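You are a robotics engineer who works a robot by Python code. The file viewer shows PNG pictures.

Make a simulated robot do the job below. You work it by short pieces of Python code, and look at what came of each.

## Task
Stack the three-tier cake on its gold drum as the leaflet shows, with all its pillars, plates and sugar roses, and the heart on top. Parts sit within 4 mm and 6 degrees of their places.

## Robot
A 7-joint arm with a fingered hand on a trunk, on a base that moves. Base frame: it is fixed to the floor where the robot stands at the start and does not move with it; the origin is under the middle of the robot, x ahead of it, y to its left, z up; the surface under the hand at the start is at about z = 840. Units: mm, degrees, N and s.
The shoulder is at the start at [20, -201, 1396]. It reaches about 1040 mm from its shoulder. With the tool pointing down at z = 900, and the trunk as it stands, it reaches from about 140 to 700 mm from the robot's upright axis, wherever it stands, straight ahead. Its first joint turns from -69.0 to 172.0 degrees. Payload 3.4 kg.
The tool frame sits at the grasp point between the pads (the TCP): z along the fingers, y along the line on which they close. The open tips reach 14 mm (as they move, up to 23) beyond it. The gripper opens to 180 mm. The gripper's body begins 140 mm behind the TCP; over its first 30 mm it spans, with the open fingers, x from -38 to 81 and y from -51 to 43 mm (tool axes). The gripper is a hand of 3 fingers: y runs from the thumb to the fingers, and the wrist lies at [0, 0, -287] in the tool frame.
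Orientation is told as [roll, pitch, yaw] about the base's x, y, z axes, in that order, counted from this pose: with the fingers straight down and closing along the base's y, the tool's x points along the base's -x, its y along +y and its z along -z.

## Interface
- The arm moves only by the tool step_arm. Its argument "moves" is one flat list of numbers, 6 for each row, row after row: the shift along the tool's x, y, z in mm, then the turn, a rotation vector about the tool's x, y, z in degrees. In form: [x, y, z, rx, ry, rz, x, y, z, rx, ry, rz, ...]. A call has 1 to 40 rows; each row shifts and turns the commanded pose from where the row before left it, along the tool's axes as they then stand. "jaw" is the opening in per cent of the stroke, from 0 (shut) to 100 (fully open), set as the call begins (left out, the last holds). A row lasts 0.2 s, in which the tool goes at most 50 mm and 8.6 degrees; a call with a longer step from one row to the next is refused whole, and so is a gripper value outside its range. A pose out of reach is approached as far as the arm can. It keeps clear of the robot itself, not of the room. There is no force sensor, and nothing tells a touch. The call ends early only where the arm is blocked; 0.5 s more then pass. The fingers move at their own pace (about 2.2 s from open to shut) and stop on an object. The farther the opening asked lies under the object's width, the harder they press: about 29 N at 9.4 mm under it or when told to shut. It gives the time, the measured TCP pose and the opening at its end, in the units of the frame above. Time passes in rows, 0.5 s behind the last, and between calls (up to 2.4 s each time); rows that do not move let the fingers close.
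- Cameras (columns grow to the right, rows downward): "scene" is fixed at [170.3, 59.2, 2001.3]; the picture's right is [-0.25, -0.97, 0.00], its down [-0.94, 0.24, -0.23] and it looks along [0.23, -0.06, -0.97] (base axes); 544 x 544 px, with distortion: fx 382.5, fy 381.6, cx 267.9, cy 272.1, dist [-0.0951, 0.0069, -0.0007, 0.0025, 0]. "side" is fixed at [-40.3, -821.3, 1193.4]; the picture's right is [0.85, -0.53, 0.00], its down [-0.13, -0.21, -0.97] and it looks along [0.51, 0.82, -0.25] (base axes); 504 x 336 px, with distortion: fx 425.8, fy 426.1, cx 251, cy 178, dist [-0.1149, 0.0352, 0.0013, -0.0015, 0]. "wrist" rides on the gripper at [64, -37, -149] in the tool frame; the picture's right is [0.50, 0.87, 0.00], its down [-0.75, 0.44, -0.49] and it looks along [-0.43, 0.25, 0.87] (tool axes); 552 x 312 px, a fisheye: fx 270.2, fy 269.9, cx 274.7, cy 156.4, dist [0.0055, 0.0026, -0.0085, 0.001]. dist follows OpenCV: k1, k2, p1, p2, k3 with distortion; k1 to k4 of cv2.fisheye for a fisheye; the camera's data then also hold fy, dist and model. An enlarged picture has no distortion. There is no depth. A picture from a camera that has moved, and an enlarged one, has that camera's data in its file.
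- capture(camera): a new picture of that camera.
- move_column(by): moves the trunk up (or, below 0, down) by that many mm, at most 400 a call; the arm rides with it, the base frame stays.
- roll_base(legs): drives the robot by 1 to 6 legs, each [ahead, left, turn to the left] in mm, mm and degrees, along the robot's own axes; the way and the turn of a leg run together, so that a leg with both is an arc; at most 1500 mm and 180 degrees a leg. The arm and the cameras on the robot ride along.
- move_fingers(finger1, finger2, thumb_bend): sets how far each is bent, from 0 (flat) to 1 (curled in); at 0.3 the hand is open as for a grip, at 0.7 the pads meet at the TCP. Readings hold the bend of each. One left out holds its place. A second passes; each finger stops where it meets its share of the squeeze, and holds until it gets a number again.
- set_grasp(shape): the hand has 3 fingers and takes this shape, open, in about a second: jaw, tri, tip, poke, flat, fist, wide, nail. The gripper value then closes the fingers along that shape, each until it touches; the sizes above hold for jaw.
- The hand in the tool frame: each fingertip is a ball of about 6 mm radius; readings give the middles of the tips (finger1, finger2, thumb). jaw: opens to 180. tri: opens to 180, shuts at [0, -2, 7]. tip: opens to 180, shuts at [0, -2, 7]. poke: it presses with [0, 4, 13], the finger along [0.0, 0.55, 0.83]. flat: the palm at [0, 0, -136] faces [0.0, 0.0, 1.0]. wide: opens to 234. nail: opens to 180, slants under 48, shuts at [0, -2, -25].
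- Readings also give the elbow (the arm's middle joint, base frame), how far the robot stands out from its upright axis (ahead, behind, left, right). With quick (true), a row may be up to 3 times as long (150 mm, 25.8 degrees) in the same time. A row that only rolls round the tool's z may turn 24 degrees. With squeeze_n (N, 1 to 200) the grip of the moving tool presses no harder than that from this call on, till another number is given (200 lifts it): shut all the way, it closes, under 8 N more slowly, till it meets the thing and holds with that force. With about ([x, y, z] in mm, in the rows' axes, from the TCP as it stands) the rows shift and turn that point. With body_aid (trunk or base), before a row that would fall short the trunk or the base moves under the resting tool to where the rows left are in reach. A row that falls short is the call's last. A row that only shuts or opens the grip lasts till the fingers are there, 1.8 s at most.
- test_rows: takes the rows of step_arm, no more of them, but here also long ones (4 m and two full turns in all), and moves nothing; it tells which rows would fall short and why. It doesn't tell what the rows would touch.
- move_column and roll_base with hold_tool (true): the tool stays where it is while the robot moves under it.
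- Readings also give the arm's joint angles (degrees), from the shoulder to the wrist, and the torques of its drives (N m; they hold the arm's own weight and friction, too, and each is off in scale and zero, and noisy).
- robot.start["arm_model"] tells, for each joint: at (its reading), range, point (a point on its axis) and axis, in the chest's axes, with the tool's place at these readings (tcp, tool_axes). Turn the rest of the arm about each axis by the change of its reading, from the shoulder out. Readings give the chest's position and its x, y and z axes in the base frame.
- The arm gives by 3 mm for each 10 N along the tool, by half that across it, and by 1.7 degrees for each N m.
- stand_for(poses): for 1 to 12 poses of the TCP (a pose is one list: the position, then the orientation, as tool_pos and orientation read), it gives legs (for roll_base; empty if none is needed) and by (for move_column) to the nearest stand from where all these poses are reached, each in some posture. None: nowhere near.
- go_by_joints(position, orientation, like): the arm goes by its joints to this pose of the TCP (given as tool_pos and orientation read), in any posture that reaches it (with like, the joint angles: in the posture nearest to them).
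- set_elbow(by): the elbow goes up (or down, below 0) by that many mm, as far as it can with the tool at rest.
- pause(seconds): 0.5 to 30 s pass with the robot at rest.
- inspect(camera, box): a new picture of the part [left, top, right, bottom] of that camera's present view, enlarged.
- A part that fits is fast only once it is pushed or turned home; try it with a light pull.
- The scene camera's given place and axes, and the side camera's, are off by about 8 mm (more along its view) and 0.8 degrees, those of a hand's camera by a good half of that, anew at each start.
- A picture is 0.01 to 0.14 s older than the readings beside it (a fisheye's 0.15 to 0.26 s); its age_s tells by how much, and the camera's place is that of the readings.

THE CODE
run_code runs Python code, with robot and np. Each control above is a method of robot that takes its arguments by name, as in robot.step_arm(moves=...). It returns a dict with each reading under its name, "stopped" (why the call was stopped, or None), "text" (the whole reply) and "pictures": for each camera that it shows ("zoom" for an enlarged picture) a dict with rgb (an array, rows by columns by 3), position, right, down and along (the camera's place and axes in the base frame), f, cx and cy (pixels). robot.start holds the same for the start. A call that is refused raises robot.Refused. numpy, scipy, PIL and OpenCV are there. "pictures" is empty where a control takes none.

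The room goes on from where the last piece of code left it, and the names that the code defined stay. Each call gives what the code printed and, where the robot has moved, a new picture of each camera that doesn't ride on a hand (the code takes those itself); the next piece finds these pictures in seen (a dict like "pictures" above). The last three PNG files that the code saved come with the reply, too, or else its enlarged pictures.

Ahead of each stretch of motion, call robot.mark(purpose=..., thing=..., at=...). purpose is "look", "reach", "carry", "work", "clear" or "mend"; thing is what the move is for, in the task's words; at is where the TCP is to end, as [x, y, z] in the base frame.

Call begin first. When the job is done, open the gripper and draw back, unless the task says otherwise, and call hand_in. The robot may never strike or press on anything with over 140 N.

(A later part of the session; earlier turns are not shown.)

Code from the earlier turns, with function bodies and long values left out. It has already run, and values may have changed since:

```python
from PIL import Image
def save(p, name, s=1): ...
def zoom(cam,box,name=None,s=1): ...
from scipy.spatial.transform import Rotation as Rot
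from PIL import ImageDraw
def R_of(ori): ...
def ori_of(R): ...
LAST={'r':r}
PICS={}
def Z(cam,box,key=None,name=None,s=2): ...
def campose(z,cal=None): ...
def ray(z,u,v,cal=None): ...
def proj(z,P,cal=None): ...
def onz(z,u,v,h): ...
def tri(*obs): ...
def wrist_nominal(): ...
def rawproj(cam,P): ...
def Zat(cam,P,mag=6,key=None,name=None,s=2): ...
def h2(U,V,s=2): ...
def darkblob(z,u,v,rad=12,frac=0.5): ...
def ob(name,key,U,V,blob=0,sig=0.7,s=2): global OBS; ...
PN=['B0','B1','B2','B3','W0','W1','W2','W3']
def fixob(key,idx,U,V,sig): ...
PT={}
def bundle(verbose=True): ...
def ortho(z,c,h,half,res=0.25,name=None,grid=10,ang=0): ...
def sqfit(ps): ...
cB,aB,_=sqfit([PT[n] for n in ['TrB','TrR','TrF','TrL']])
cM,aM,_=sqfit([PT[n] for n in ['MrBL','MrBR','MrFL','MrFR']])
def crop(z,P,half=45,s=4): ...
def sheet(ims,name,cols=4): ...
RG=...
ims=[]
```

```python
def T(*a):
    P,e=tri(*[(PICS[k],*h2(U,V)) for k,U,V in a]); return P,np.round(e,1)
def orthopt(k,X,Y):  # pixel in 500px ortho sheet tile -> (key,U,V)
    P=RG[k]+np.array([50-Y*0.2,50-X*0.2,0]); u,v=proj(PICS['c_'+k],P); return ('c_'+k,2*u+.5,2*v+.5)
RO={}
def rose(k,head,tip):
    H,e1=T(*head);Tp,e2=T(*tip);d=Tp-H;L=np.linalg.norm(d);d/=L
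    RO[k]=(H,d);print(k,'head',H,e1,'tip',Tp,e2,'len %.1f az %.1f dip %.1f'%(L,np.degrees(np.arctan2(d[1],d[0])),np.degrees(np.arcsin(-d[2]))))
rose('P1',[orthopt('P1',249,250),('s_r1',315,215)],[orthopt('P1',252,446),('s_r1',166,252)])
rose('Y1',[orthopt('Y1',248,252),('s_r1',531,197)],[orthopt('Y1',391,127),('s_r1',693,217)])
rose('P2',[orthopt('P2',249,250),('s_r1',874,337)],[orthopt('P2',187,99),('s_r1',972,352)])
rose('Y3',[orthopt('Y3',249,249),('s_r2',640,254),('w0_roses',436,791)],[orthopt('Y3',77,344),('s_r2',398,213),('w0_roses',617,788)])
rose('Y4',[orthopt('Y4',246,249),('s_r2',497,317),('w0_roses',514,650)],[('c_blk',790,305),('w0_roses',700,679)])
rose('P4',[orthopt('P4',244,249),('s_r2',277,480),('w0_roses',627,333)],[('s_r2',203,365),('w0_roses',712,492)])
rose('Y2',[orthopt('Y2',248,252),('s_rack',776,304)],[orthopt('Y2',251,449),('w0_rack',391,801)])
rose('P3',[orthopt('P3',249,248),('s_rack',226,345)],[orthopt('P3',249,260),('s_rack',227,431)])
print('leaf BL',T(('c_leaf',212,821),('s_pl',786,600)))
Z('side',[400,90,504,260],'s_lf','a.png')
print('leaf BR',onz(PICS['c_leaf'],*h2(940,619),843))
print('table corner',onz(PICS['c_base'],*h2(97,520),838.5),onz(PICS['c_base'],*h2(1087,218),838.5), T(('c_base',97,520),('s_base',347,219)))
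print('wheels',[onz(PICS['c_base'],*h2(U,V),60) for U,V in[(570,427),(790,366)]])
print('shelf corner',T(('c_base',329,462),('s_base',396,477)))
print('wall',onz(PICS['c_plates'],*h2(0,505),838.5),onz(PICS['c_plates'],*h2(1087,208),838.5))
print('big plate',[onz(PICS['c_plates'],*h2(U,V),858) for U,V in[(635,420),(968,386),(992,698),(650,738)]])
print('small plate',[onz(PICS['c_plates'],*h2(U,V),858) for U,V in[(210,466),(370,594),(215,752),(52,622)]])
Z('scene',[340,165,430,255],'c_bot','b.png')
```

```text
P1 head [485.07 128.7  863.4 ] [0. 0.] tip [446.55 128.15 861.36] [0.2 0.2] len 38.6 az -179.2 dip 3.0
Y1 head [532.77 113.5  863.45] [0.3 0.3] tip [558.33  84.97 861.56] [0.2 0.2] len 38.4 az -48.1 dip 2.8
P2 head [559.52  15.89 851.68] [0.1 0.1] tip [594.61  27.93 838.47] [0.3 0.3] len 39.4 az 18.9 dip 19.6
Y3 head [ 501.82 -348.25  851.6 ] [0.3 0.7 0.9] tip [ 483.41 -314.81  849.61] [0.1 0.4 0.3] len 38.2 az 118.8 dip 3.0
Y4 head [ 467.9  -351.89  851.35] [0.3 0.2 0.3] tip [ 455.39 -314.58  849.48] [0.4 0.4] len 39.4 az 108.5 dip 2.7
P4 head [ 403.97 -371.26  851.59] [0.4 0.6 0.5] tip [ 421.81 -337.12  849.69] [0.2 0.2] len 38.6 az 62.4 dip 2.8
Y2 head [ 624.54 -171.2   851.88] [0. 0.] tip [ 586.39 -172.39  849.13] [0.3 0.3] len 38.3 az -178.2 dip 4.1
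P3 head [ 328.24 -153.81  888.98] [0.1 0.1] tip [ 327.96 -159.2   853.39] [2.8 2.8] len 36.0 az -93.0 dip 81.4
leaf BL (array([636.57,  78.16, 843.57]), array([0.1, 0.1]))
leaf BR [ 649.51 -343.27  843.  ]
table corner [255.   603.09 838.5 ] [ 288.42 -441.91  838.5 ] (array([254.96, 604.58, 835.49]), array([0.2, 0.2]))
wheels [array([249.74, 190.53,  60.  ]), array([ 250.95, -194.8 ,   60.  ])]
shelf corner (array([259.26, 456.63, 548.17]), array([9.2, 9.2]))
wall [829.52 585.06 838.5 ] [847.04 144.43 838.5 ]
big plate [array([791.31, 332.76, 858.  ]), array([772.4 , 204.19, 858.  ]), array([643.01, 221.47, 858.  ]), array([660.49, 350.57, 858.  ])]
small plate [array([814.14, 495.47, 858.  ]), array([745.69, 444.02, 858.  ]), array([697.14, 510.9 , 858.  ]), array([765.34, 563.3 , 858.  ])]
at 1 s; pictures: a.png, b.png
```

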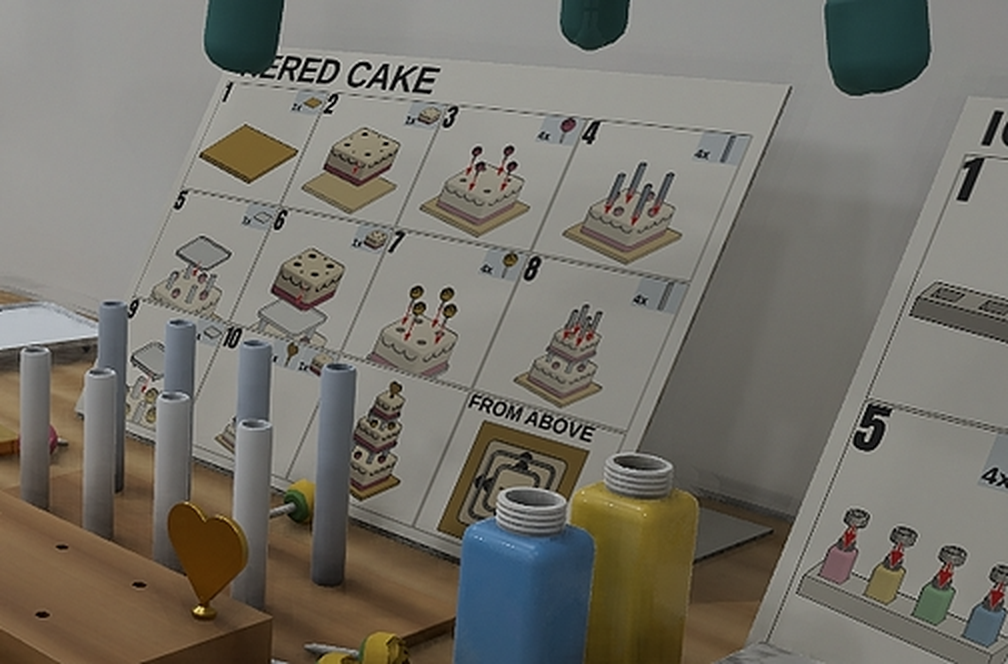

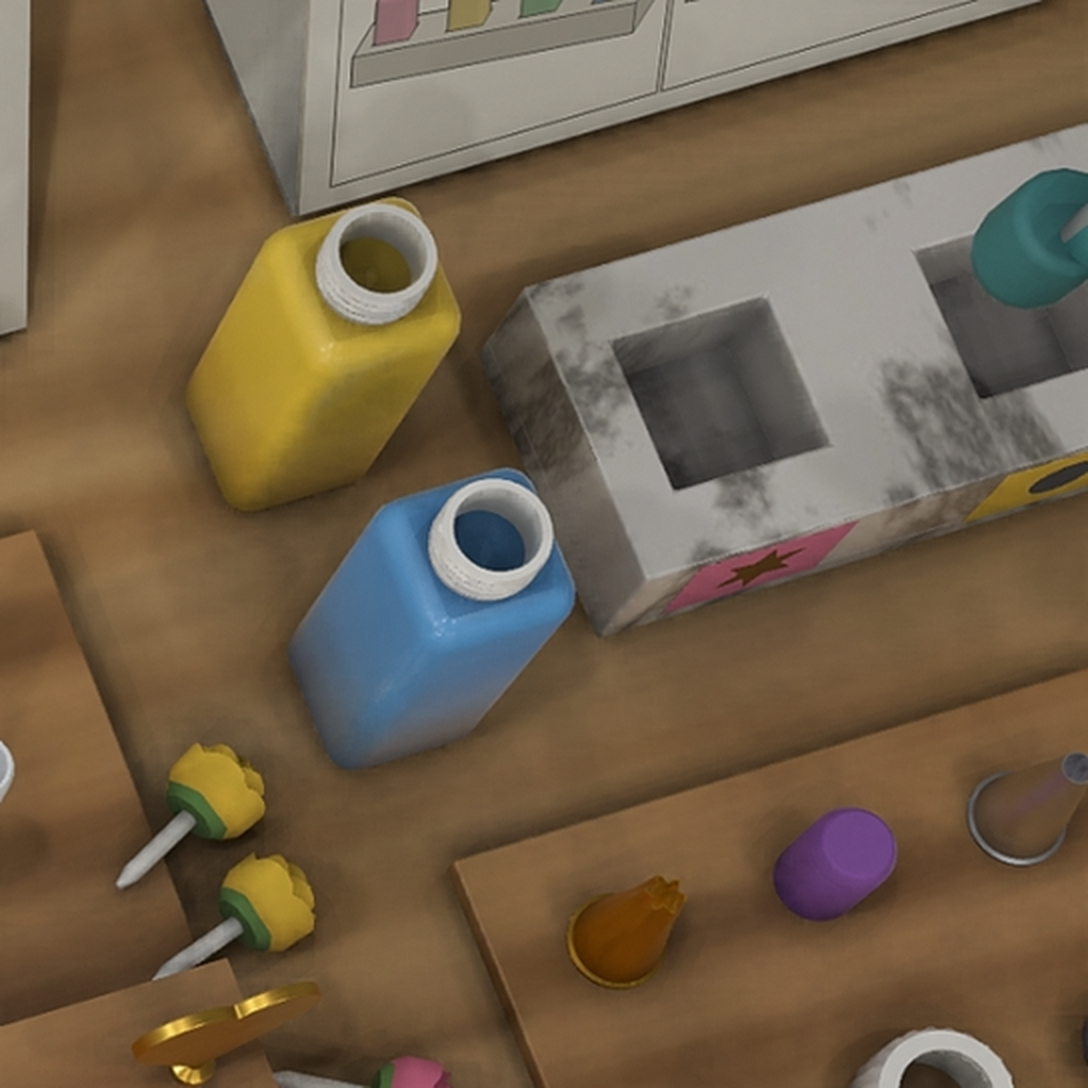

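```python
print('leaf TR',T(('c_leaf',945,80),('s_lf',792,86)))
print('blue top',T(('c_bot',499,530),('s_lf',531,497)),'yellow top',T(('c_bot',384,252),('s_lf',639,462)))
print('blue corners',[onz(PICS['c_bot'],*h2(U,V),840) for U,V in[(288,655),(345,772),(460,735)]])
print('yellow corners',[onz(PICS['c_bot'],*h2(U,V),840) for U,V in[(186,395),(238,513),(355,478)]])
print('tray2 corner',onz(PICS['c_bot'],*h2(455,862),845.5),'nozzle',T(('c_bot',667,893),('s_r2',836,398)))
print('marble',[onz(PICS['c_bot'],*h2(U,V),839) for U,V in[(482,355),(605,636)]])
print('heart foot',onz(PICS['c_blk'],*h2(822,374),881))
Z('side',[295,205,365,262],'s_heart','a.png')
print('drum corners',[onz(PICS['c_drum'],*h2(U,V),850.5) for U,V in[(77,210),(858,93),(975,858),(159,992)]])
t=robot.test_rows(moves=[0,500,0,0,0,0, 0,0,200,0,0,0]); print(t['text'])
t=robot.test_rows(moves=[0,1000,0,0,0,0, 0,0,200,0,0,0]); print(t['text']); print(t.keys())
```

```text
leaf TR (array([ 800.61, -338.81, 1104.22]), array([0.5, 0.5]))
blue top (array([ 522.82, -406.67,  947.47]), array([0.1, 0.1])) yellow top (array([ 603.38, -403.26,  947.37]), array([0., 0.]))
blue corners [array([ 537.84, -384.54,  840.  ]), array([ 501.13, -388.87,  840.  ]), array([ 503.25, -423.21,  840.  ])]
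yellow corners [array([ 619.36, -381.45,  840.  ]), array([ 581.66, -384.41,  840.  ]), array([ 583.29, -419.59,  840.  ])]
tray2 corner [ 467.16 -407.6   845.5 ] nozzle (array([ 434.42, -442.58,  886.76]), array([0.1, 0.1]))
marble [array([ 610. , -466.9,  839. ]), array([ 520.89, -472.37,  839.  ])]
heart foot [ 422.11 -307.48  881.  ]
drum corners [array([580.01, 258.35, 850.5 ]), array([556.54,  31.01, 850.5 ]), array([330.37,  53.84, 850.5 ]), array([352.77, 281.49, 850.5 ])]
every row is in reach
fingertips at the last pose, as now bent (base frame): [[311.0, 55.0, 953.0], [477.0, 55.0, 953.0], [394.0, -89.0, 953.0]]
would fall short: row 1, 2 (row 1: joint 2 at its end (1 is at the shoulder); short by 161.0 mm and 0.0 degrees; no clear posture reaches the last pose from here; it does with the base 0.0 mm ahead and 200.0 to the left; with body_aid the robot looks for a place from which the rows are in reach)
fingertips at the last pose, as now bent (base frame): [[311.0, 555.0, 952.0], [477.0, 555.0, 952.0], [394.0, 411.0, 952.0]]
dict_keys(['stopped', 'text', 'would fall short', 'fingertips at the last pose, as now bent (base frame)', 'pictures'])
at 1 s; pictures: scene, side, a.png
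```

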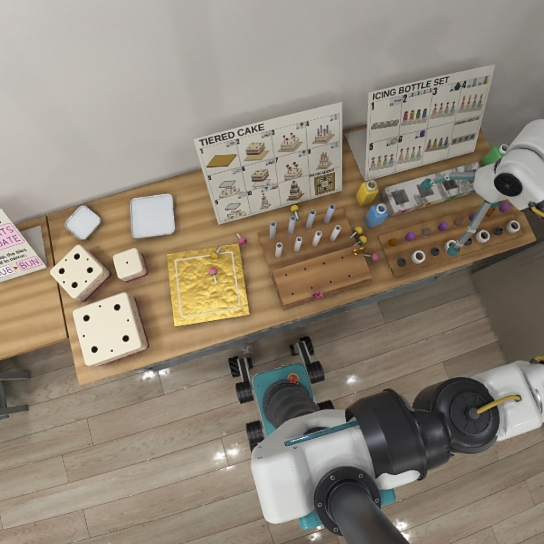

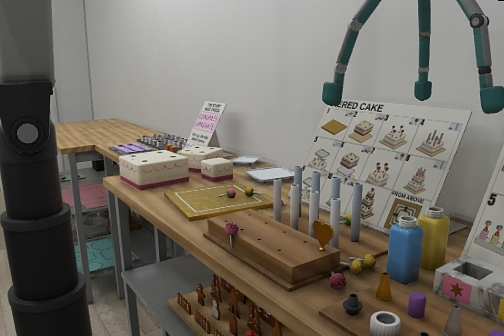

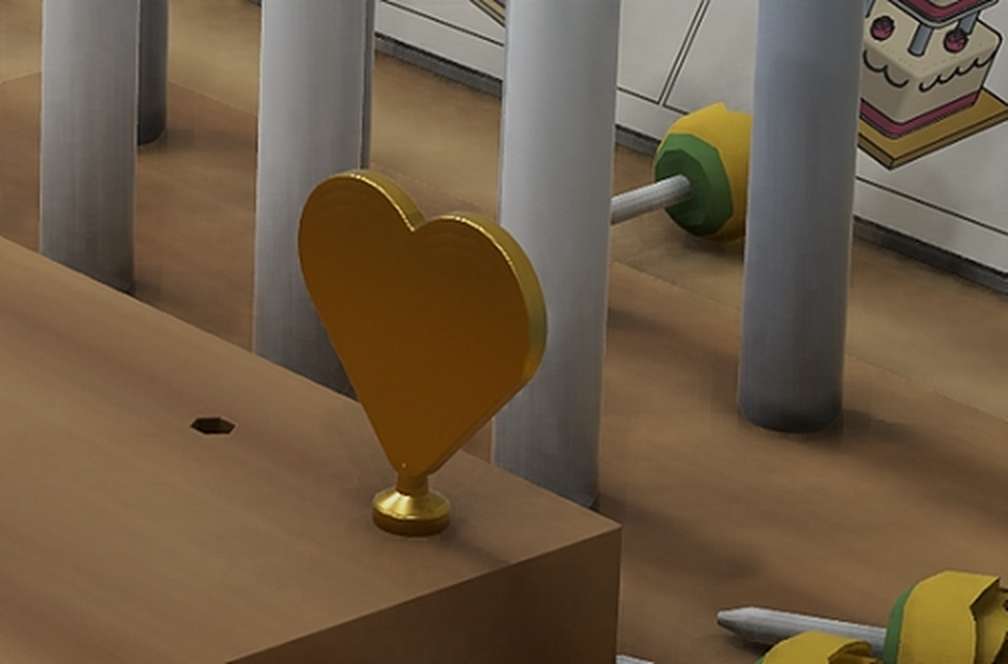

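```python
A=lambda *a: np.array(a,float)
UP=A(0,0,1)
def unit(v): return np.array(v,float)/np.linalg.norm(v)
def hv(az): return A(np.cos(np.radians(az)),np.sin(np.radians(az)),0)
def RV(axis,deg): return Rot.from_rotvec(unit(axis)*np.radians(deg)).as_matrix()
def Rdown(yaw): return R_of([0,0,yaw])
def cur():
    s=LAST['r']; return np.array(s['tool_pos'],float),R_of(s['orientation'])
# ---- arm model
AM=robot.start['arm_model']; AQ=np.array(AM['at']);AP=np.array(AM['point']);AX=np.array([unit(a) for a in AM['axis']]);ARNG=np.array(AM['range'])
_U,_,_V=np.linalg.svd(np.array(AM['tool_axes']).T);ATR=_U@_V
def chest(st=None):
    st=st or LAST['r']; C=np.array(st['chest axes']).T;U,_,V=np.linalg.svd(C); return np.array(st['chest position'],float),U@V
def fk(q,ch):
    R=np.eye(3);t=np.zeros(3);ps=[];ax=[]
    for i in range(7):
        ps.append(R@AP[i]+t);ax.append(R@AX[i])
        Ri=Rot.from_rotvec(AX[i]*np.radians(q[i]-AQ[i])).as_matrix()
        t=R@(AP[i]-Ri@AP[i])+t;R=R@Ri
    c,C=ch
    return c+C@(R@np.array(AM['tcp'])+t),C@R@ATR,np.array([c+C@p for p in ps]),np.array([C@a for a in ax])
def ik(p,R,q,ch,it=25):
    q=np.array(q,float)
    for _ in range(it):
        tp,tR,ps,ax=fk(q,ch)
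        e=np.r_[(p-tp)/300,Rot.from_matrix(R@tR.T).as_rotvec()]
        J=np.vstack([np.cross(ax,tp-ps).T/300,ax.T])
        Jp=J.T@np.linalg.inv(J@J.T+1e-4*np.eye(6))
        m=(q-ARNG.mean(1))/((ARNG[:,1]-ARNG[:,0])/2)
        dq=Jp@e+(np.eye(7)-Jp@J)@(-0.08*m**7)
        dq*=min(1,0.3/np.abs(dq).max()); q=np.clip(q+np.degrees(dq),ARNG[:,0],ARNG[:,1])
        if np.abs(e).max()<1e-3 and _>1: break
    return q,np.linalg.norm(e[:3])*300,np.degrees(np.linalg.norm(e[3:]))
# ---- paths: waypoints (p,R,blend radius,speed mm/row on the way to it)
def W(p,R,b=0,v=42): return (np.array(p,float),R,b,v)
def mkpath(wps,start=None,wmax=7.8,acc=14):
    p0,R0_=start or cur()
    P=[p0]+[w[0] for w in wps];Rs=[R0_]+[w[1] for w in wps];n=len(wps)
    rv=[Rot.from_matrix(Rs[i].T@Rs[i+1]).as_rotvec() for i in range(n)]
    L=[max(np.linalg.norm(P[i+1]-P[i]),np.degrees(np.linalg.norm(rv[i]))*3,1e-6) for i in range(n)]
    def seg(i,t): return P[i]+(P[i+1]-P[i])*t,Rs[i]@Rot.from_rotvec(rv[i]*t).as_matrix()
    fin=[0]+[min(0.5,wps[i-1][2]/L[i]) for i in range(1,n)];fout=[min(0.5,wps[i][2]/L[i]) for i in range(n-1)]+[0]
    D=[]
    for i in range(n):
        for t in np.linspace(fin[i],1-fout[i],60): D.append((*seg(i,t),wps[i][3]))
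        if i<n-1 and wps[i][2]>0:
            a=seg(i,1-fout[i]);c=seg(i+1,fin[i+1]);ra=Rot.from_matrix(Rs[i+1].T@a[1]).as_rotvec();rc=Rot.from_matrix(Rs[i+1].T@c[1]).as_rotvec()
            for t in np.linspace(0,1,30)[1:-1]:
                D.append(((1-t)**2*a[0]+2*t*(1-t)*P[i+1]+t*t*c[0],Rs[i+1]@Rot.from_rotvec((1-t)**2*ra+t*t*rc).as_matrix(),wps[i][3]*(1-t)+wps[i+1][3]*t))
    pp=np.array([d[0] for d in D]);RR=Rot.from_matrix(np.array([d[1] for d in D]));vv=np.array([d[2] for d in D],float)
    dp=np.linalg.norm(np.diff(pp,axis=0),axis=1);da=np.degrees((RR[:-1].inv()*RR[1:]).magnitude())
    ds=np.maximum(np.maximum(dp,da*42/wmax),1e-9)
    v=vv.copy();v[0]=min(v[0],7);v[-1]=min(v[-1],5)
    for i in range(1,len(v)): v[i]=min(v[i],np.sqrt(v[i-1]**2+2*acc*ds[i-1]))
    for i in range(len(v)-2,-1,-1): v[i]=min(v[i],np.sqrt(v[i+1]**2+2*acc*ds[i]))
    tt=np.r_[0,np.cumsum(ds/((v[1:]+v[:-1])/2))];N=max(1,int(np.ceil(tt[-1])))
    out=[(p0,R0_)]
    for t in np.linspace(0,tt[-1],N+1)[1:]:
        j=min(np.searchsorted(tt,t,side='right')-1,len(tt)-2);f=np.clip((t-tt[j])/(tt[j+1]-tt[j]),0,1)
        out.append((pp[j]+(pp[j+1]-pp[j])*f,(RR[j]*Rot.from_rotvec((RR[j].inv()*RR[j+1]).as_rotvec()*f)).as_matrix()))
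    out[-1]=(P[-1],Rs[-1])
    return out
def rows(path):
    o=[]
    for (p,R),(p2,R2) in zip(path[:-1],path[1:]): o+=list(R.T@(p2-p))+list(np.degrees(Rot.from_matrix(R.T@R2).as_rotvec()))
    return [float(round(x,4)) for x in o]
def thin(path,n=40):
    if len(path)<=n+1: return path
    return [path[int(round(i))] for i in np.linspace(0,len(path)-1,n+1)]
def test(path):
    t=robot.test_rows(moves=rows(thin(path))); return t['text'].split('\n')[0]
def follow(path,q=None,ch=None,show=4):
    q=np.array(q if q is not None else LAST['r']['joint angles']);ch=ch or chest();Q=[]
    for i,(p,R) in enumerate(path):
        q,e,a=ik(p,R,q,ch);Q.append(q)
        if show and (i%show==0 or i==len(path)-1): print(i,np.round(p),np.round(q),'elb',np.round(fk(q,ch)[2][3]),'ERR %.0f %.0f'%(e,a) if e>3 or a>2 else '')
    return Q
# ---- clearance model
TZ=838.5
def sd_box(c,half,ang,z0,z1):
    e=np.array([hv(ang)[:2],hv(ang+90)[:2]])
    def f(X):
        q=np.c_[np.abs((X[:,:2]-np.array(c)[:2])@e.T)-half,np.abs(X[:,2]-(z0+z1)/2)-(z1-z0)/2]
        return np.linalg.norm(np.maximum(q,0),axis=1)+np.minimum(q.max(1),0)
    return f
def sd_cyl(c,r,z0,z1):
    def f(X):
        q=np.c_[np.linalg.norm(X[:,:2]-np.array(c)[:2],axis=1)-r,np.abs(X[:,2]-(z0+z1)/2)-(z1-z0)/2]
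        return np.linalg.norm(np.maximum(q,0),axis=1)+np.minimum(q.max(1),0)
    return f
def sd_cap(a,b,r):
    a=np.array(a,float);b=np.array(b,float)
    def f(X):
        t=np.clip((X-a)@(b-a)/max((b-a)@(b-a),1e-9),0,1);return np.linalg.norm(X-a-np.outer(t,b-a),axis=1)-r
    return f
def sd_rose(H,d):
    f1=sd_cap(H,H,13.2);f2=sd_cap(H,H+37*d,2.6);return lambda X:np.minimum(f1(X),f2(X))
def sd_panel(a,b,c):
    a,b,c=map(np.array,(a,b,c));e1=unit(b-a);e2=unit((c-b)-e1*((c-b)@e1));n=np.cross(e1,e2);L1=np.linalg.norm(b-a);L2=(c-b)@e2
    def f(X):
        q=np.c_[np.abs((X-a)@e1-L1/2)-L1/2,np.abs((X-a)@e2-L2/2)-L2/2,np.abs((X-a)@n)-0.5]
        return np.linalg.norm(np.maximum(q,0),axis=1)+np.minimum(q.max(1),0)
    return f
cD=A(455.1,156.15,850.46);aD=-5.87
ENV={'table':sd_box((560,-150),A(282,770),1.8,TZ-40,TZ),'wall':sd_box((1343,250),A(500,2000),2.1,0,3000),
 'leaflet':sd_panel((636.6,78.2,843.6),(649.5,-343.3,843),(800.6,-338.8,1104.2)),
 'leaflet2':sd_panel((660,-430,843),(673,-850,843),(824,-845,1104)),
 'drum':sd_box(cD,A(114.3,114.3),aD,TZ,850.5),'tray':sd_box((453,-186.5),A(130,145),2.5,TZ,845.7),'block':sd_box((388,-189.8),A(55,140),2.5,TZ,878.6),
 'blue':sd_box((522,-406),A(21,21),3,TZ,947.5),'yellowb':sd_box((603,-403),A(21,21),3,TZ,947.5),'marble':sd_box((570,-620),A(45,150),2,TZ,880),
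 'tray2':sd_box((403,-630),A(72,220),2,TZ,845.5),'nozzle':sd_cyl((434.4,-442.6),11,TZ,887),'kit2':sd_box((405,-650),A(50,170),2,TZ,880),'blacktip':sd_cyl((372,-445),12,TZ,868),
 'heart':sd_box((423,-308),A(4,25),2.5,878,934),
 'big':sd_box(cB,A(85,85),aB,TZ,918.5),'mid':sd_box(cM,A(62,62),aM,TZ,908.3),'top':sd_box(PT['Sh'],A(39.5,39.5),5,TZ,898.4),
 'plate1':sd_box((717,277.5),A(69,69),-8,TZ,858),'plate2':sd_box((755.5,503.4),A(46,46),37,TZ,858)}
for n in PN: ENV[n]=sd_cyl(PT[n],8.8,845,PT[n][2])
for k,(H,d) in RO.items(): ENV[k]=sd_rose(H,d)
FAZ=[30,150,270]
FT=np.array([[6.7,7,27.7,-25.7,52,-68.6],[19,11,35.5,-24,55,-69.5],[55,16,61,-22.5,64,-73],[95.5,7.2,91.6,-31.7,75.6,-80.3],[123.5,-10,110,-46,84,-89]])
def finger(r):
    g=[np.interp(r,FT[:,0],FT[:,i]) for i in range(6)]; return [A(g[0],g[1]),A(g[2],g[3]),A(g[4],g[5]),A(33,-136)]
def handpts(r,thimble=True):
    rs=[r]*3 if np.isscalar(r) else r;X=[];Rr=[];N=[]
    for i,(az,rr) in enumerate(zip(FAZ,rs)):
        J=finger(rr);e=hv(az);f=lambda j:e*j[0]+UP*j[1]
        for k,(rad,n) in enumerate([(6.3,8),(7.5,8),(9,8)]):
            for t in np.linspace(0,1,n): X.append(f(J[k]+(J[k+1]-J[k])*t));Rr.append(rad);N.append('f%d_%d'%(i,k))
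        if thimble:
            d=unit(J[1]-J[0]);o=A(-d[1],d[0]);o*=np.sign(o[0])
            for s_ in (5,10,15): X.append(f(J[0]+d*s_+o*5));Rr.append(11);N.append('thimble%d'%i)
    for z_ in (-165,-200,-235): X.append(A(0,0,z_));Rr.append(48);N.append('palm')
    X+=[A(0,0,-287),A(66,-38,-158)];Rr+=[68,22];N+=['wrist','cam']
    return np.array(X),np.array(Rr,float),N
def clear(path,r,skip=(),held=None,thimble=True,top=4,Q=None,ch=None):
    X,Rr,N=handpts(r,thimble)
    if held is not None:
        X=np.vstack([X]+[h[0] for h in held]);Rr=np.r_[Rr,[h[1] for h in held]];N=N+['held']*len(held)
    best={}
    for i,(p,R) in enumerate(path):
        Y=p+X@R.T;rr=Rr;nn=N
        if Q is not None:
            ps=fk(Q[i],ch or chest())[2];Y=np.vstack([Y,[ps[3]+(ps[5]-ps[3])*t for t in np.linspace(0,1,7)]]);rr=np.r_[Rr,[65]*7];nn=N+['forearm']*7
        for k,f in ENV.items():
            if k in skip: continue
            d=f(Y)-rr;j=int(np.argmin(d))
            if k not in best or d[j]<best[k][0]: best[k]=(round(float(d[j]),1),nn[j],i)
    return sorted([(v[0],k,v[1],v[2]) for k,v in best.items()])[:top]
def Rstem(sd,zhint,az):
    # tool z = zhint; tool direction at azimuth az (tool frame) points along the part of sd across z
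    z=unit(zhint);e=unit(sd-z*(sd@z));f=np.cross(z,e);a=np.radians(az)
    x=e*np.cos(a)-f*np.sin(a);y=e*np.sin(a)+f*np.cos(a);return np.array([x,y,z]).T
def Rpick(saz,beta,az,side=0):
    s=hv(saz);z=RV(s,side)@(s*np.sin(np.radians(beta))-UP*np.cos(np.radians(beta)));return Rstem(s,z,az)
def Rins(psi,elev,az):
    z=hv(psi)*np.cos(np.radians(elev))-UP*np.sin(np.radians(elev));return Rstem(-UP,z,az)
print(fk(LAST['r']['joint angles'],chest())[:2])
H,d=RO['Y1']
for az in (90,210):
    Rp=Rpick(-48,10,az);pp=H-Rp[:,2]*11
    print('az',az,ori_of(Rp))
    pa=mkpath([W(pp+A(-20,-30,170),Rp,60),W(pp-Rp[:,2]*70,Rp)]);print(len(pa),test(pa));Q=follow(pa,show=8)
    for psi in (20,45,70):
        Ri=Rins(psi,13,az);pi_=PT['hf2']+A(0,0,45)-Ri[:,2]*11
        pb=mkpath([W(pp,Rp),W(pp+A(0,0,170),Rp,60),W(pi_+A(0,0,130),Ri,60),W(pi_,Ri)],start=pa[-1]);print('psi',psi,len(pb),test(pa+pb[1:]))
        Q2=follow(pb,Q[-1],show=100)
```

```text
(array([ 392.79, -486.53, 1163.38]), array([[-1.  , -0.  , -0.  ],
       [-0.  ,  1.  , -0.01],
       [ 0.  , -0.01, -1.  ]]))
az 90 [  10.    0. -138.]
24 every row is in reach
0 [ 396. -495. 1158.] [ 80.  91. -72. 121.  94. -96. -60.] elb [  41. -586. 1404.] 
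8 [ 439. -278. 1116.] [ 78.  71. -77. 136.  84. -92.  26.] elb [ 175. -553. 1372.] 
16 [ 489.  -27. 1066.] [ 80.  29. -89. 121.  74. -97. 113.] elb [ 366. -360. 1338.] 
23 [523. 124. 943.] [ 74.   3. -99.  90.  67. -88. 138.] elb [ 388. -188. 1285.] 
psi 20 28 would fall short: row 30, 31, 32, 33, 34, 35, 36, 37, 38, 39, 40 (row 30: the arm would meet the robot's body; short by 4.0 mm and 1.0 degrees; another posture of the arm reaches the last pose; with body_aid the robot looks for a place from which the rows are in reach)
0 [523. 124. 943.] [ 74.   3. -99.  90.  67. -88. 138.] elb [ 388. -188. 1284.] 
27 [ 349. -209.  926.] [-49.   2.  15. 132.  86. -31. 101.] elb [-249. -219. 1120.] 
psi 45 26 would fall short: row 33, 34, 37 (row 33: joint 4, 7 at its end (1 is at the shoulder); short by 37.0 mm and 12.0 degrees; another posture of the arm reaches the last pose; with body_aid the robot looks for a place from which the rows are in reach)
0 [523. 124. 943.] [ 74.   3. -99.  90.  67. -88. 138.] elb [ 388. -188. 1284.] 
25 [ 351. -213.  926.] [-44.  31.  15. 121. 115. -40.  90.] elb [-182. -408. 1142.] 
psi 70 24 every row is in reach
0 [523. 124. 943.] [ 74.   3. -99.  90.  67. -88. 138.] elb [ 388. -188. 1284.] 
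23 [ 355. -216.  926.] [-20.  66. -15. 101. 153. -50.  65.] elb [  -8. -547. 1230.] 
az 210 [ -5.04  -8.65 -17.62]
20 every row is in reach
0 [ 396. -495. 1158.] [ 80.  91. -72. 121.  94. -96. -60.] elb [  41. -586. 1404.] 
8 [ 452. -215. 1103.] [ 79.  59. -80. 133.  82. -96.  -7.] elb [ 244. -512. 1360.] 
16 [ 515.   95. 1013.] [ 81.   9. -97. 100.  74. -91.  21.] elb [ 399. -226. 1334.] 
19 [523. 124. 943.] [  76.    3. -102.   90.   69.  -85.   19.] elb [ 393. -186. 1301.] 
psi 20 28 would fall short: row 36 (row 36: joint 7 at its end (1 is at the shoulder); short by 16.0 mm and 6.0 degrees; another posture of the arm reaches the last pose; with body_aid the robot looks for a place from which the rows are in reach)
0 [523. 124. 943.] [  77.    3. -102.   90.   70.  -85.   19.] elb [ 393. -186. 1301.] 
27 [ 349. -209.  926.] [  7.  71. -87. 110. -92. -59. 172.] elb [  40. -554. 1243.] ERR 0 29
psi 45 26 would fall short: row 34 (row 34: the arm can't take that pose from this posture; short by 9.0 mm and 3.0 degrees; another posture of the arm reaches the last pose; with body_aid the robot looks for a place from which the rows are in reach)
0 [523. 124. 943.] [  77.    3. -102.   90.   70.  -85.   19.] elb [ 393. -186. 1301.] 
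25 [ 351. -213.  926.] [-44.  44.  -7. 107. -22.  31. 101.] elb [-153. -464. 1174.] 
psi 70 24 would fall short: row 36 (row 36: joint 5 at its end (1 is at the shoulder); short by 23.0 mm and 6.0 degrees; another posture of the arm reaches the last pose; with body_aid the robot looks for a place from which the rows are in reach)
0 [523. 124. 943.] [  77.    3. -102.   90.   70.  -85.   19.] elb [ 393. -186. 1301.] 
23 [ 355. -216.  926.] [-20.  65. -15. 101. 153. -50. -55.] elb [  -9. -547. 1230.]
at 1 s; pictures: scene, side
```

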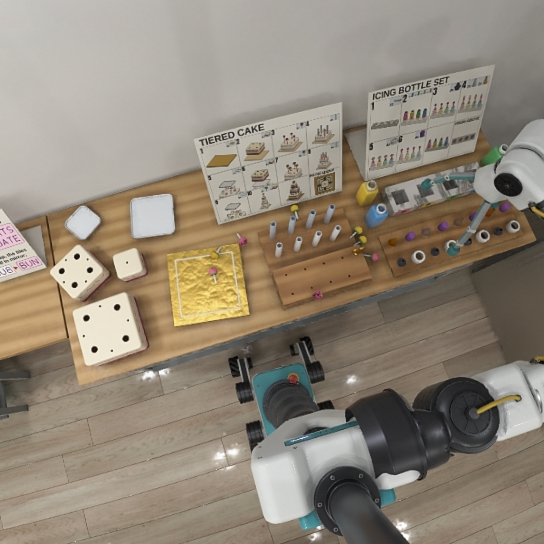

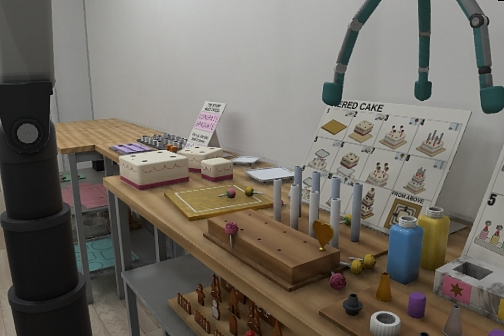

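```python
def virt(stand):
    x0,y0,h0=LAST['r']['robot x, y, heading'];x,y,h,dz=stand
    Rm=RV(UP,h0-h)
    return lambda p,R:(Rm@(p-A(x,y,dz))+A(x0,y0,0),Rm@R)
def vtest(poses,stand,show=False,sub=3):
    f=virt(stand);ps=[cur()]+[f(p,R) for p,R in poses]
    t=robot.test_rows(moves=rows(ps))['text'].split('\n')[0]
    pa=mkpath([W(p,R) for p,R in ps[1:]]);Q=follow(pa,show=0)
    Qa=np.array(Q);marg=np.minimum(Qa-ARNG[:,0],ARNG[:,1]-Qa).min(0)
    return t[:150],np.round(Q[-1]),np.round(marg)
def hole(k,r,z): return cD+hv(aD+{'far':0,'left':90,'front':180,'right':270}[k])*r+A(0,0,z-cD[2])
for stand in [(-20,330,0,-150),(-20,330,0,-250)]:
    print('STAND',stand)
    for nm,P in [('big',A(387,461,900)),('mid',A(582,527,890)),('top',A(569,372,880)),('plate1',A(717,277,855)),('P4',A(404,-371,862)),('Y3',A(502,-348,862)),('Y2',A(625,-171,862)),('B3',A(556,-257,955)),('heart',A(423,-308,920)),('tophigh',A(455,156,1230))]:
        print(nm,vtest([(P+A(0,0,120),Rdown(0)),(P,Rdown(0))],stand))
    for az in(90,210):
      for psi in (30,50,70):
        Rp=Rpick(180,10,az);Ri=Rins(psi,13,az);P=A(385,5,852)
        print(az,psi,vtest([(P+A(0,0,150),Rp),(P,Rp),(P+A(0,0,130),Rp),(hole('front',67.5,1010),Ri),(hole('front',67.5,955),Ri)],stand))
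```

```text
STAND (-20, 330, 0, -150)
big ('every row is in reach', array([ 89.,  10., -98., 114.,  85., -83.,  14.]), array([ 73.,  33.,  49.,   6.,  66.,  16., 112.]))
mid ('every row is in reach', array([ 86., -10., -96.,  59.,  89., -83., -20.]), array([ 75.,  13.,  51.,  17.,  70.,  16., 112.]))
top ('every row is in reach', array([ 85.,  15., -95.,  88.,  85., -84., -17.]), array([ 78.,  38.,  52.,  18.,  70.,  16., 112.]))
plate1 ('every row is in reach', array([ 81.,   3., -90.,  40.,  85., -83., -53.]), array([ 80.,  26.,  57.,  23.,  70.,  16., 112.]))
P4 ('every row is in reach', array([ 68.,  84., -81.,  80.,  90., -78., -94.]), array([90., 55., 66., 23., 70., 19., 78.]))
Y3 ('every row is in reach', array([ 72.,  68., -78.,  63.,  86., -82., -96.]), array([89., 56., 69., 23., 70., 18., 76.]))
Y2 ('every row is in reach', array([ 76.,  50., -81.,  62.,  83., -84., -78.]), array([86., 56., 66., 23., 70., 17., 94.]))
B3 ('every row is in reach', array([ 83.,  64., -80.,  71.,  86., -93., -83.]), array([79., 56., 67., 23., 70.,  9., 88.]))
heart ('every row is in reach', array([ 73.,  85., -78.,  92.,  88., -86., -83.]), array([88., 56., 69., 23., 70., 13., 88.]))
tophigh ('every row is in reach', array([ 130.,   45.,  -97.,  109.,  123., -101.,  -25.]), array([ 37.,  56.,  50.,  21.,  36.,   0., 112.]))
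90 30 ('would fall short: row 4, 5 (row 4: joint 4 at its end (1 is at the shoulder); short by 122.0 mm and 69.0 degrees; another posture of the arm reaches t', array([ 35.,  88., -94., 133., -80., -38., -45.]), array([85., 40., 53.,  0., 62., 11., 45.]))
90 50 ('would fall short: row 4, 5 (row 4: joint 4 at its end (1 is at the shoulder); short by 116.0 mm and 70.0 degrees; another posture of the arm reaches t', array([ 115.,  106., -147.,  143.,   44.,    9., -172.]), array([55., 40.,  0.,  0., 62., 11.,  0.]))
90 70 ('would fall short: row 4, 5 (row 4: joint 4 at its end (1 is at the shoulder); short by 96.0 mm and 64.0 degrees; another posture of the arm reaches th', array([ 164.,  147., -147.,  132.,  103.,  -79., -172.]), array([ 2.,  0.,  0.,  0., 58., 11.,  0.]))
210 30 ('would fall short: row 4, 5 (row 4: joint 4 at its end (1 is at the shoulder); short by 122.0 mm and 69.0 degrees; another posture of the arm reaches t', array([  46.,   88., -105.,  133.,  -80.,  -39.,  172.]), array([80., 40., 17.,  0., 62., 10.,  0.]))
210 50 ('would fall short: row 4, 5 (row 4: joint 4 at its end (1 is at the shoulder); short by 116.0 mm and 70.0 degrees; another posture of the arm reaches t', array([  75.,   95., -123.,  143.,   79.,   17.,   33.]), array([62., 40.,  0.,  0., 61., 10., 54.]))
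210 70 ('would fall short: row 5 (row 5: joint 3, 5 at its end (1 is at the shoulder); short by 34.0 mm and 0.0 degrees; another posture of the arm reaches the', array([ 57.,  88., -84., 119., 164., -35., -51.]), array([80., 46., 36.,  0.,  0., 10., 57.]))
STAND (-20, 330, 0, -250)
big ('every row is in reach', array([101.,  10., -94., 114.,  99., -84.,  13.]), array([ 62.,  33.,  53.,   7.,  54.,  12., 112.]))
mid ('every row is in reach', array([ 96., -10., -95.,  60.,  98., -88., -20.]), array([ 65.,  11.,  52.,  17.,  61.,  13., 112.]))
top ('every row is in reach', array([ 95.,  15., -94.,  89.,  95., -87., -17.]), array([ 68.,  37.,  53.,  19.,  63.,  12., 112.]))
plate1 ('every row is in reach', array([ 90.,   6., -92.,  46.,  91., -89., -50.]), array([ 72.,  26.,  55.,  23.,  70.,  13., 112.]))
P4 ('every row is in reach', array([ 76.,  86., -75.,  82.,  89., -91., -93.]), array([84., 55., 72., 23., 70.,  8., 78.]))
Y3 ('every row is in reach', array([ 82.,  70., -77.,  65.,  85., -93., -95.]), array([78., 56., 70., 23., 70.,  8., 75.]))
Y2 ('every row is in reach', array([ 86.,  52., -83.,  65.,  86., -93., -77.]), array([76., 56., 64., 23., 70.,  9., 93.]))
B3 ('every row is in reach', array([  97.,   63.,  -85.,   69.,   89., -101.,  -84.]), array([66., 56., 62., 23., 69.,  0., 84.]))
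heart ('every row is in reach', array([ 92.,  85., -83.,  91.,  90., -99., -84.]), array([69., 56., 64., 23., 69.,  0., 88.]))
tophigh ('every row is in reach', array([ 146.,   36., -109.,   94.,  135., -103.,  -35.]), array([ 20.,  49.,  37.,  22.,  25.,   0., 112.]))
90 30 ('would fall short: row 4, 5 (row 4: joint 4 at its end (1 is at the shoulder); short by 112.0 mm and 64.0 degrees; the last pose is in reach with the t', array([ 48.,  99., -96., 144., -67., -30., -52.]), array([68.,  7., 48.,  0., 51.,  2., 36.]))
90 50 ('would fall short: row 4, 5 (row 4: joint 2, 4, 7 at its end (1 is at the shoulder); short by 95.0 mm and 57.0 degrees; another posture of the arm reac', array([ 143.,  137., -147.,  144.,   93.,  -40., -172.]), array([27., 10.,  0.,  0., 51.,  2.,  0.]))
90 70 ('would fall short: row 4, 5 (row 4: joint 4 at its end (1 is at the shoulder); short by 78.0 mm and 51.0 degrees; another posture of the arm reaches th', array([ 170.,  147., -147.,  138.,  106.,  -83., -172.]), array([ 0.,  0.,  0.,  0., 51.,  2.,  0.]))
210 30 ('would fall short: row 4, 5 (row 4: joint 4 at its end (1 is at the shoulder); short by 112.0 mm and 64.0 degrees; the last pose is in reach with the t', array([  99.,  103., -144.,  144.,  -59.,  -23.,  172.]), array([59.,  2.,  3.,  0., 50.,  3.,  0.]))
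210 50 ('would fall short: row 4, 5 (row 4: joint 2, 4 at its end (1 is at the shoulder); short by 91.0 mm and 55.0 degrees; another posture of the arm reaches', array([  84.,  106., -102.,  144.,  134.,   -5.,    0.]), array([60., 32., 45.,  0., 30.,  3., 56.]))
210 70 ('every row is in reach', array([ 108.,   97., -118.,  131.,  158.,  -36.,  -23.]), array([60., 44., 29.,  0.,  6.,  3., 56.]))
at 1 s; pictures: scene, side
```

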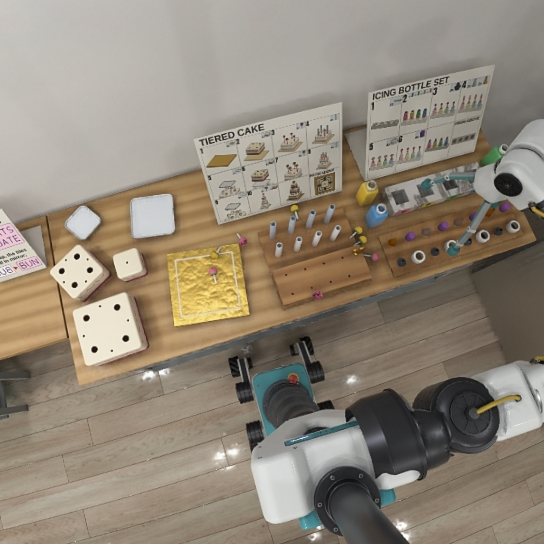

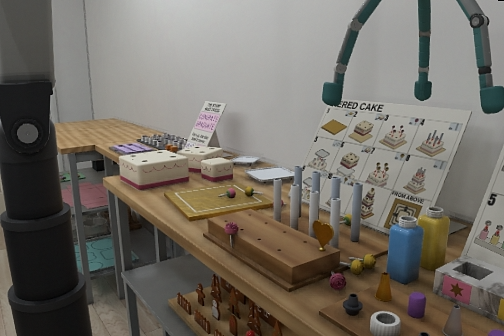

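```python
for stand in [(-20,330,0,-150),(-20,380,0,-150),(-20,380,0,-230),(-20,200,0,-150)]:
    print('STAND',stand)
    for nm,P in [('plate1',A(717,277,855)),('Y3',A(502,-348,862)),('Y2',A(625,-171,862)),('B3',A(556,-257,955)),('big',A(387,461,900)),('mid',A(582,527,890))]:
        print(nm,vtest([(P+A(0,0,120),Rdown(0)),(P,Rdown(0))],stand)[0][:90])
    for hn,psi,z in [('front',80,955),('right',78,955),('left',75,955),('far',65,955),('front',90,1070),('far',80,1070)]:
      for az in(90,210):
        Rp=Rpick(230,10,az);Ri=Rins(psi,14,az);P=A(385,5,852)
        t=vtest([(P+A(0,0,150),Rp),(P,Rp),(P+A(0,0,130),Rp),(hole(hn,67.5,z+55),Ri),(hole(hn,67.5,z),Ri)],stand)
        print(' ',hn,psi,z,az,t[0][:100],t[1])
```

```text
STAND (-20, 330, 0, -150)
plate1 every row is in reach
Y3 every row is in reach
Y2 every row is in reach
B3 every row is in reach
big every row is in reach
mid every row is in reach
  front 80 955 90 would fall short: row 4, 5 (row 4: joint 7 at its end (1 is at the shoulder); short by 145.0 mm and  [  38.   85.  -62.  115.  164.  -44. -172.]
  front 80 955 210 every row is in reach [ 45.  84. -67. 114. 164. -46. -42.]
  right 78 955 90 would fall short: row 4, 5 (row 4: joint 7 at its end (1 is at the shoulder); short by 99.0 mm and 8 [  15.   14.   36.  104.   97. -115. -172.]
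  right 78 955 210 every row is in reach [ 45.  80. -63.  98. 164. -58. -40.]
  left 75 955 90 would fall short: row 4, 5 (row 4: joint 7 at its end (1 is at the shoulder); short by 203.0 mm and  [   5.   15.   15.  120.   91.  -92. -172.]
  left 75 955 210 every row is in reach [ 51.  74. -70. 114. 155. -34. -30.]
  far 65 955 90 would fall short: row 4, 5 (row 4: joint 7 at its end (1 is at the shoulder); short by 173.0 mm and  [   7.   21.   18.  113.   90.  -85. -172.]
  far 65 955 210 every row is in reach [ 51.  75. -69. 105. 161. -34. -33.]
  front 90 1070 90 would fall short: row 4, 5 (row 4: joint 6, 7 at its end (1 is at the shoulder); short by 189.0 mm a [  24.    9.   36.  116.  114. -115. -172.]
  front 90 1070 210 every row is in reach [ 76.  85. -82. 115. 163. -60. -27.]
  far 80 1070 90 would fall short: row 4, 5 (row 4: joint 6, 7 at its end (1 is at the shoulder); short by 223.0 mm a [  29.   14.   25.  106.   94. -113. -172.]
  far 80 1070 210 every row is in reach [ 65.  73. -66. 100. 155. -57. -19.]
STAND (-20, 380, 0, -150)
plate1 every row is in reach
Y3 every row is in reach
Y2 every row is in reach
B3 every row is in reach
big every row is in reach
mid every row is in reach
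  front 80 955 90 would fall short: row 1, 2, 3, 4, 5 (row 1: joint 6, 7 at its end (1 is at the shoulder); short by 3 [ 170.  147. -147.  121.  106.  -98. -172.]
  front 80 955 210 every row is in reach [ 50.  86. -73. 108. 164. -54. -46.]
  right 78 955 90 would fall short: row 1, 2, 3, 4, 5 (row 1: joint 6, 7 at its end (1 is at the shoulder); short by 3 [  45.   87.  -71.   96.  164.  -54. -172.]
  right 78 955 210 every row is in reach [ 40.  81. -57.  91. 164. -66. -42.]
  left 75 955 90 would fall short: row 1, 2, 3, 4, 5 (row 1: joint 6, 7 at its end (1 is at the shoulder); short by 3 [   8.   12.   25.  116.   92. -103. -172.]
  left 75 955 210 every row is in reach [ 56.  77. -75. 108. 163. -41. -37.]
  far 65 955 90 would fall short: row 1, 2, 3, 4, 5 (row 1: joint 6, 7 at its end (1 is at the shoulder); short by 3 [  11.   19.   26.  108.   91.  -94. -172.]
  far 65 955 210 every row is in reach [ 47.  77. -64. 100. 163. -42. -36.]
  front 90 1070 90 would fall short: row 1, 2, 3, 4, 5 (row 1: joint 6, 7 at its end (1 is at the shoulder); short by 3 [  78.   87.  -85.  109.  164.  -67. -172.]
  front 90 1070 210 every row is in reach [ 70.  87. -76. 109. 164. -67. -30.]
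  far 80 1070 90 would fall short: row 1, 2, 3, 4, 5 (row 1: joint 6, 7 at its end (1 is at the shoulder); short by 3 [  32.   18.   29.   99.   97. -115. -172.]
  far 80 1070 210 every row is in reach [ 66.  75. -67.  93. 158. -64. -23.]
STAND (-20, 380, 0, -230)
plate1 every row is in reach
Y3 every row is in reach
Y2 every row is in reach
B3 every row is in reach
big every row is in reach
mid every row is in reach
  front 80 955 90 would fall short: row 2, 3, 4, 5 (row 2: joint 6, 7 at its end (1 is at the shoulder); short by 132. [ 170.  147. -144.  126.  112. -101. -172.]
  front 80 955 210 every row is in reach [  89.   92. -102.  115.  164.  -55.  -34.]
  right 78 955 90 would fall short: row 2, 3, 4, 5 (row 2: joint 6, 7 at its end (1 is at the shoulder); short by 132. [  97.   89. -110.  100.  164.  -60. -172.]
  right 78 955 210 every row is in reach [ 64.  86. -74.  97. 164. -66. -35.]
  left 75 955 90 would fall short: row 2, 3, 4, 5 (row 2: joint 6, 7 at its end (1 is at the shoulder); short by 132. [  15.   11.   28.  122.   93. -109. -172.]
  left 75 955 210 every row is in reach [ 74.  82. -84. 115. 162. -41. -27.]
  far 65 955 90 would fall short: row 2, 3, 4, 5 (row 2: joint 6, 7 at its end (1 is at the shoulder); short by 132. [  16.   19.   28.  114.   92.  -99. -172.]
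  far 65 955 210 every row is in reach [ 72.  83. -82. 106. 164. -41. -28.]
  front 90 1070 90 would fall short: row 2, 3, 4, 5 (row 2: joint 6, 7 at its end (1 is at the shoulder); short by 132. [  34.   16.   40.  113.  123. -115. -172.]
  front 90 1070 210 every row is in reach [ 84.  89. -79. 111. 164. -70. -19.]
  far 80 1070 90 would fall short: row 2, 3, 4, 5 (row 2: joint 6, 7 at its end (1 is at the shoulder); short by 132. [  40.   19.   29.  100.  100. -115. -172.]
  far 80 1070 210 every row is in reach [ 78.  76. -70.  95. 158. -65. -14.]
STAND (-20, 200, 0, -150)
plate1 would fall short: row 1, 2 (row 1: the arm is stretched; short by 23.0 mm and 0.0 degrees;
Y3 every row is in reach
Y2 every row is in reach
B3 every row is in reach
big every row is in reach
mid would fall short: row 1, 2 (row 1: joint 2 at its end (1 is at the shoulder); short by 62.
  front 80 955 90 would fall short: row 4, 5 (row 4: joint 4, 7 at its end (1 is at the shoulder); short by 88.0 mm an [  -4.   17.    8.  132.   91.  -86. -172.]
  front 80 955 210 would fall short: row 4, 5 (row 4: joint 1, 5 at its end (1 is at the shoulder); short by 10.0 mm an [ 48.  73. -71. 127. 146. -26. -23.]
  right 78 955 90 would fall short: row 4, 5 (row 4: joint 7 at its end (1 is at the shoulder); short by 62.0 mm and 5 [   6.   12.   19.  119.   91.  -99. -172.]
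  right 78 955 210 every row is in reach [ 53.  74. -71. 113. 157. -38. -32.]
  left 75 955 90 every row is in reach [  74.   60. -114.  123.   42.   13. -163.]
  left 75 955 210 every row is in reach [ 51.  61. -74. 125. 117. -16.   5.]
  far 65 955 90 every row is in reach [  74.   66. -112.  119.   50.   14. -167.]
  far 65 955 210 every row is in reach [ 48.  65. -68. 120. 124. -15.   1.]
  front 90 1070 90 would fall short: row 4, 5 (row 4: joint 6, 7 at its end (1 is at the shoulder); short by 112.0 mm a [  17.    2.   19.  132.   97. -115. -172.]
  front 90 1070 210 every row is in reach [ 64.  74. -69. 127. 149. -41. -11.]
  far 80 1070 90 would fall short: row 4, 5 (row 4: joint 7 at its end (1 is at the shoulder); short by 139.0 mm and  [  24.   17.    5.  116.   91.  -92. -172.]
  far 80 1070 210 every row is in reach [ 61.  64. -62. 112. 139. -40.  -3.]
at 1 s; pictures: scene, side
```

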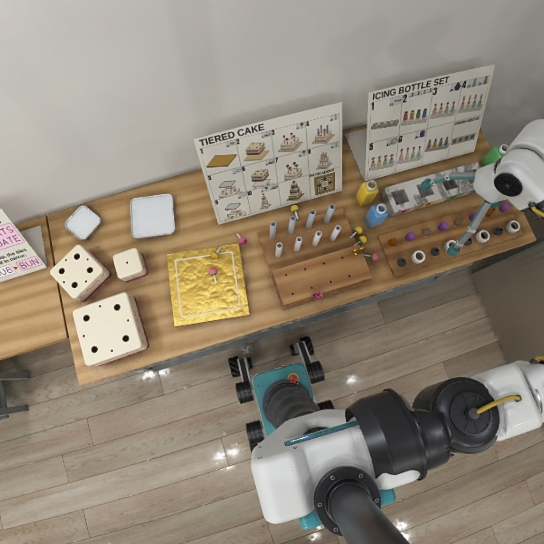

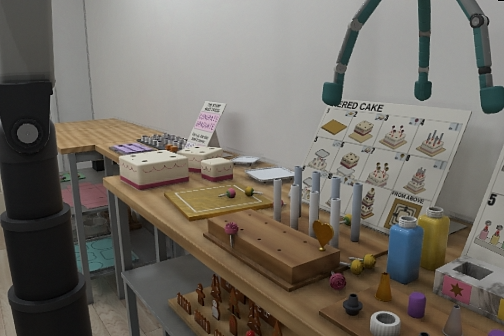

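```python
def upd(r,quiet=False):
    LAST['r']=r
    if not quiet or r['stopped']: print('t',r.get('time_s'),'stopped',r['stopped'],'pos',r['tool_pos'],'ori',r['orientation'],'open',r['opening'],'q',np.round(r['joint angles']),'elb',np.round(r['elbow']))
    return r
robot.mark(purpose='reach',thing='yellow sugar rose lying on the drum',at=[523,124,943])
r=upd(robot.roll_base(legs=[[-22,340,0]])); print(r['robot x, y, heading'])
r=upd(robot.move_column(by=-150)); print(r['text'])
```

```text
t 3.9 stopped None pos [373.3, -154.0, 1158.6] ori [-0.1, 0.1, 0.0] open 180.0 q [ 80.  91. -72. 123.  95. -97. -58.] elb [  22. -245. 1403.]
[-22.7, 344.6, 0.1]
t 7.0 stopped None pos [374.2, -154.1, 1007.6] ori [0.0, 0.0, -0.1] open 180.0 q [ 75.  93. -65. 124.  95. -96. -58.] elb [  19. -246. 1262.]
time_s: 7.0
tool_pos: [374.2, -154.1, 1007.6]
orientation: [0.0, 0.0, -0.1]
opening: 180.0
shape: jaw
bend: [0.3, 0.3, 0.3]
fingertips: [[82.4, 47.7, 7.2], [-83.3, 48.3, 7.0], [-0.6, -95.3, 7.2]]
joint angles: [74.8, 93.1, -65.2, 124.2, 94.8, -96.0, -58.5]
joint torques: [8.59, 5.68, 10.41, -1.25, -0.51, 0.02, 0.02]
elbow: [19.1, -246.1, 1261.6]
trunk travel left (down, up): [-352.0, 190.0]
robot x, y, heading: [-22.7, 344.1, 0.1]
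stands out: [488.0, 263.0, 257.0, 666.0]
chest position: [-10.6, 331.4, 1249.6]
chest axes: [[0.9994, -0.0014, -0.0342], [0.0016, 1.0, 0.0062], [0.0342, -0.0062, 0.9994]]
at 7 s; pictures: scene, side
```

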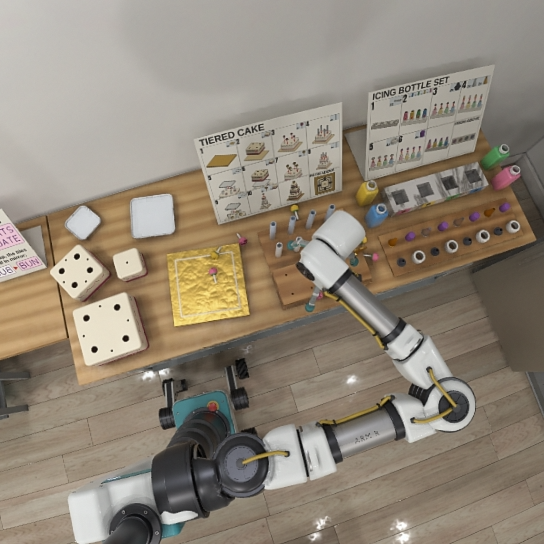

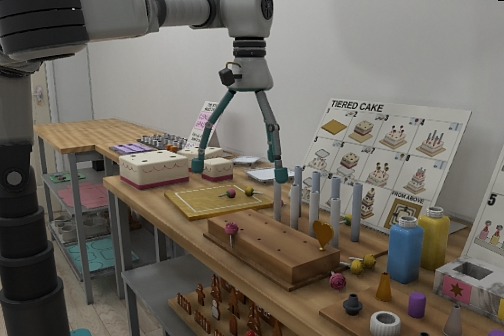

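```python
def wraw(name='a.png'):
    w=robot.capture(camera='wrist');p=w['pictures']['wrist'];save(p,name,2)
    tp,tR=cur();print('mount',tR.T@(p['position']-tp));return p
p=wraw()
def show(z,name,pts=None,s=2,names=None):
    im=Image.fromarray(z['rgb']).resize((z['rgb'].shape[1]*s,z['rgb'].shape[0]*s),Image.LANCZOS);d=ImageDraw.Draw(im)
    for n,P in (pts or {}).items():
        o,Rc=campose(z)
        if (np.array(P)-o)@Rc[:,2]<=0: continue
        u,v=proj(z,P);u=(u+.5)*s-.5;v=(v+.5)*s-.5
        d.line([(u-5,v),(u+5,v)],fill=(0,255,0));d.line([(u,v-5),(u,v+5)],fill=(0,255,0));d.text((u+6,v+4),n,fill=(0,255,0))
    if name: im.save(name)
    return im
z=Zat('wrist',A(450,-150,900),1.7,'w1_rack');show(z,'b.png',PT)
z=Z('side',[180,0,300,190],'s1_hand')[0];tp,tR=cur();show(z,'c.png',{str(i):tp+tR@t for i,t in enumerate(z['tips'])})
```

```text
mount [  66.44  -36.82 -149.7 ]
at 7 s; pictures: a.png, b.png, c.png
```

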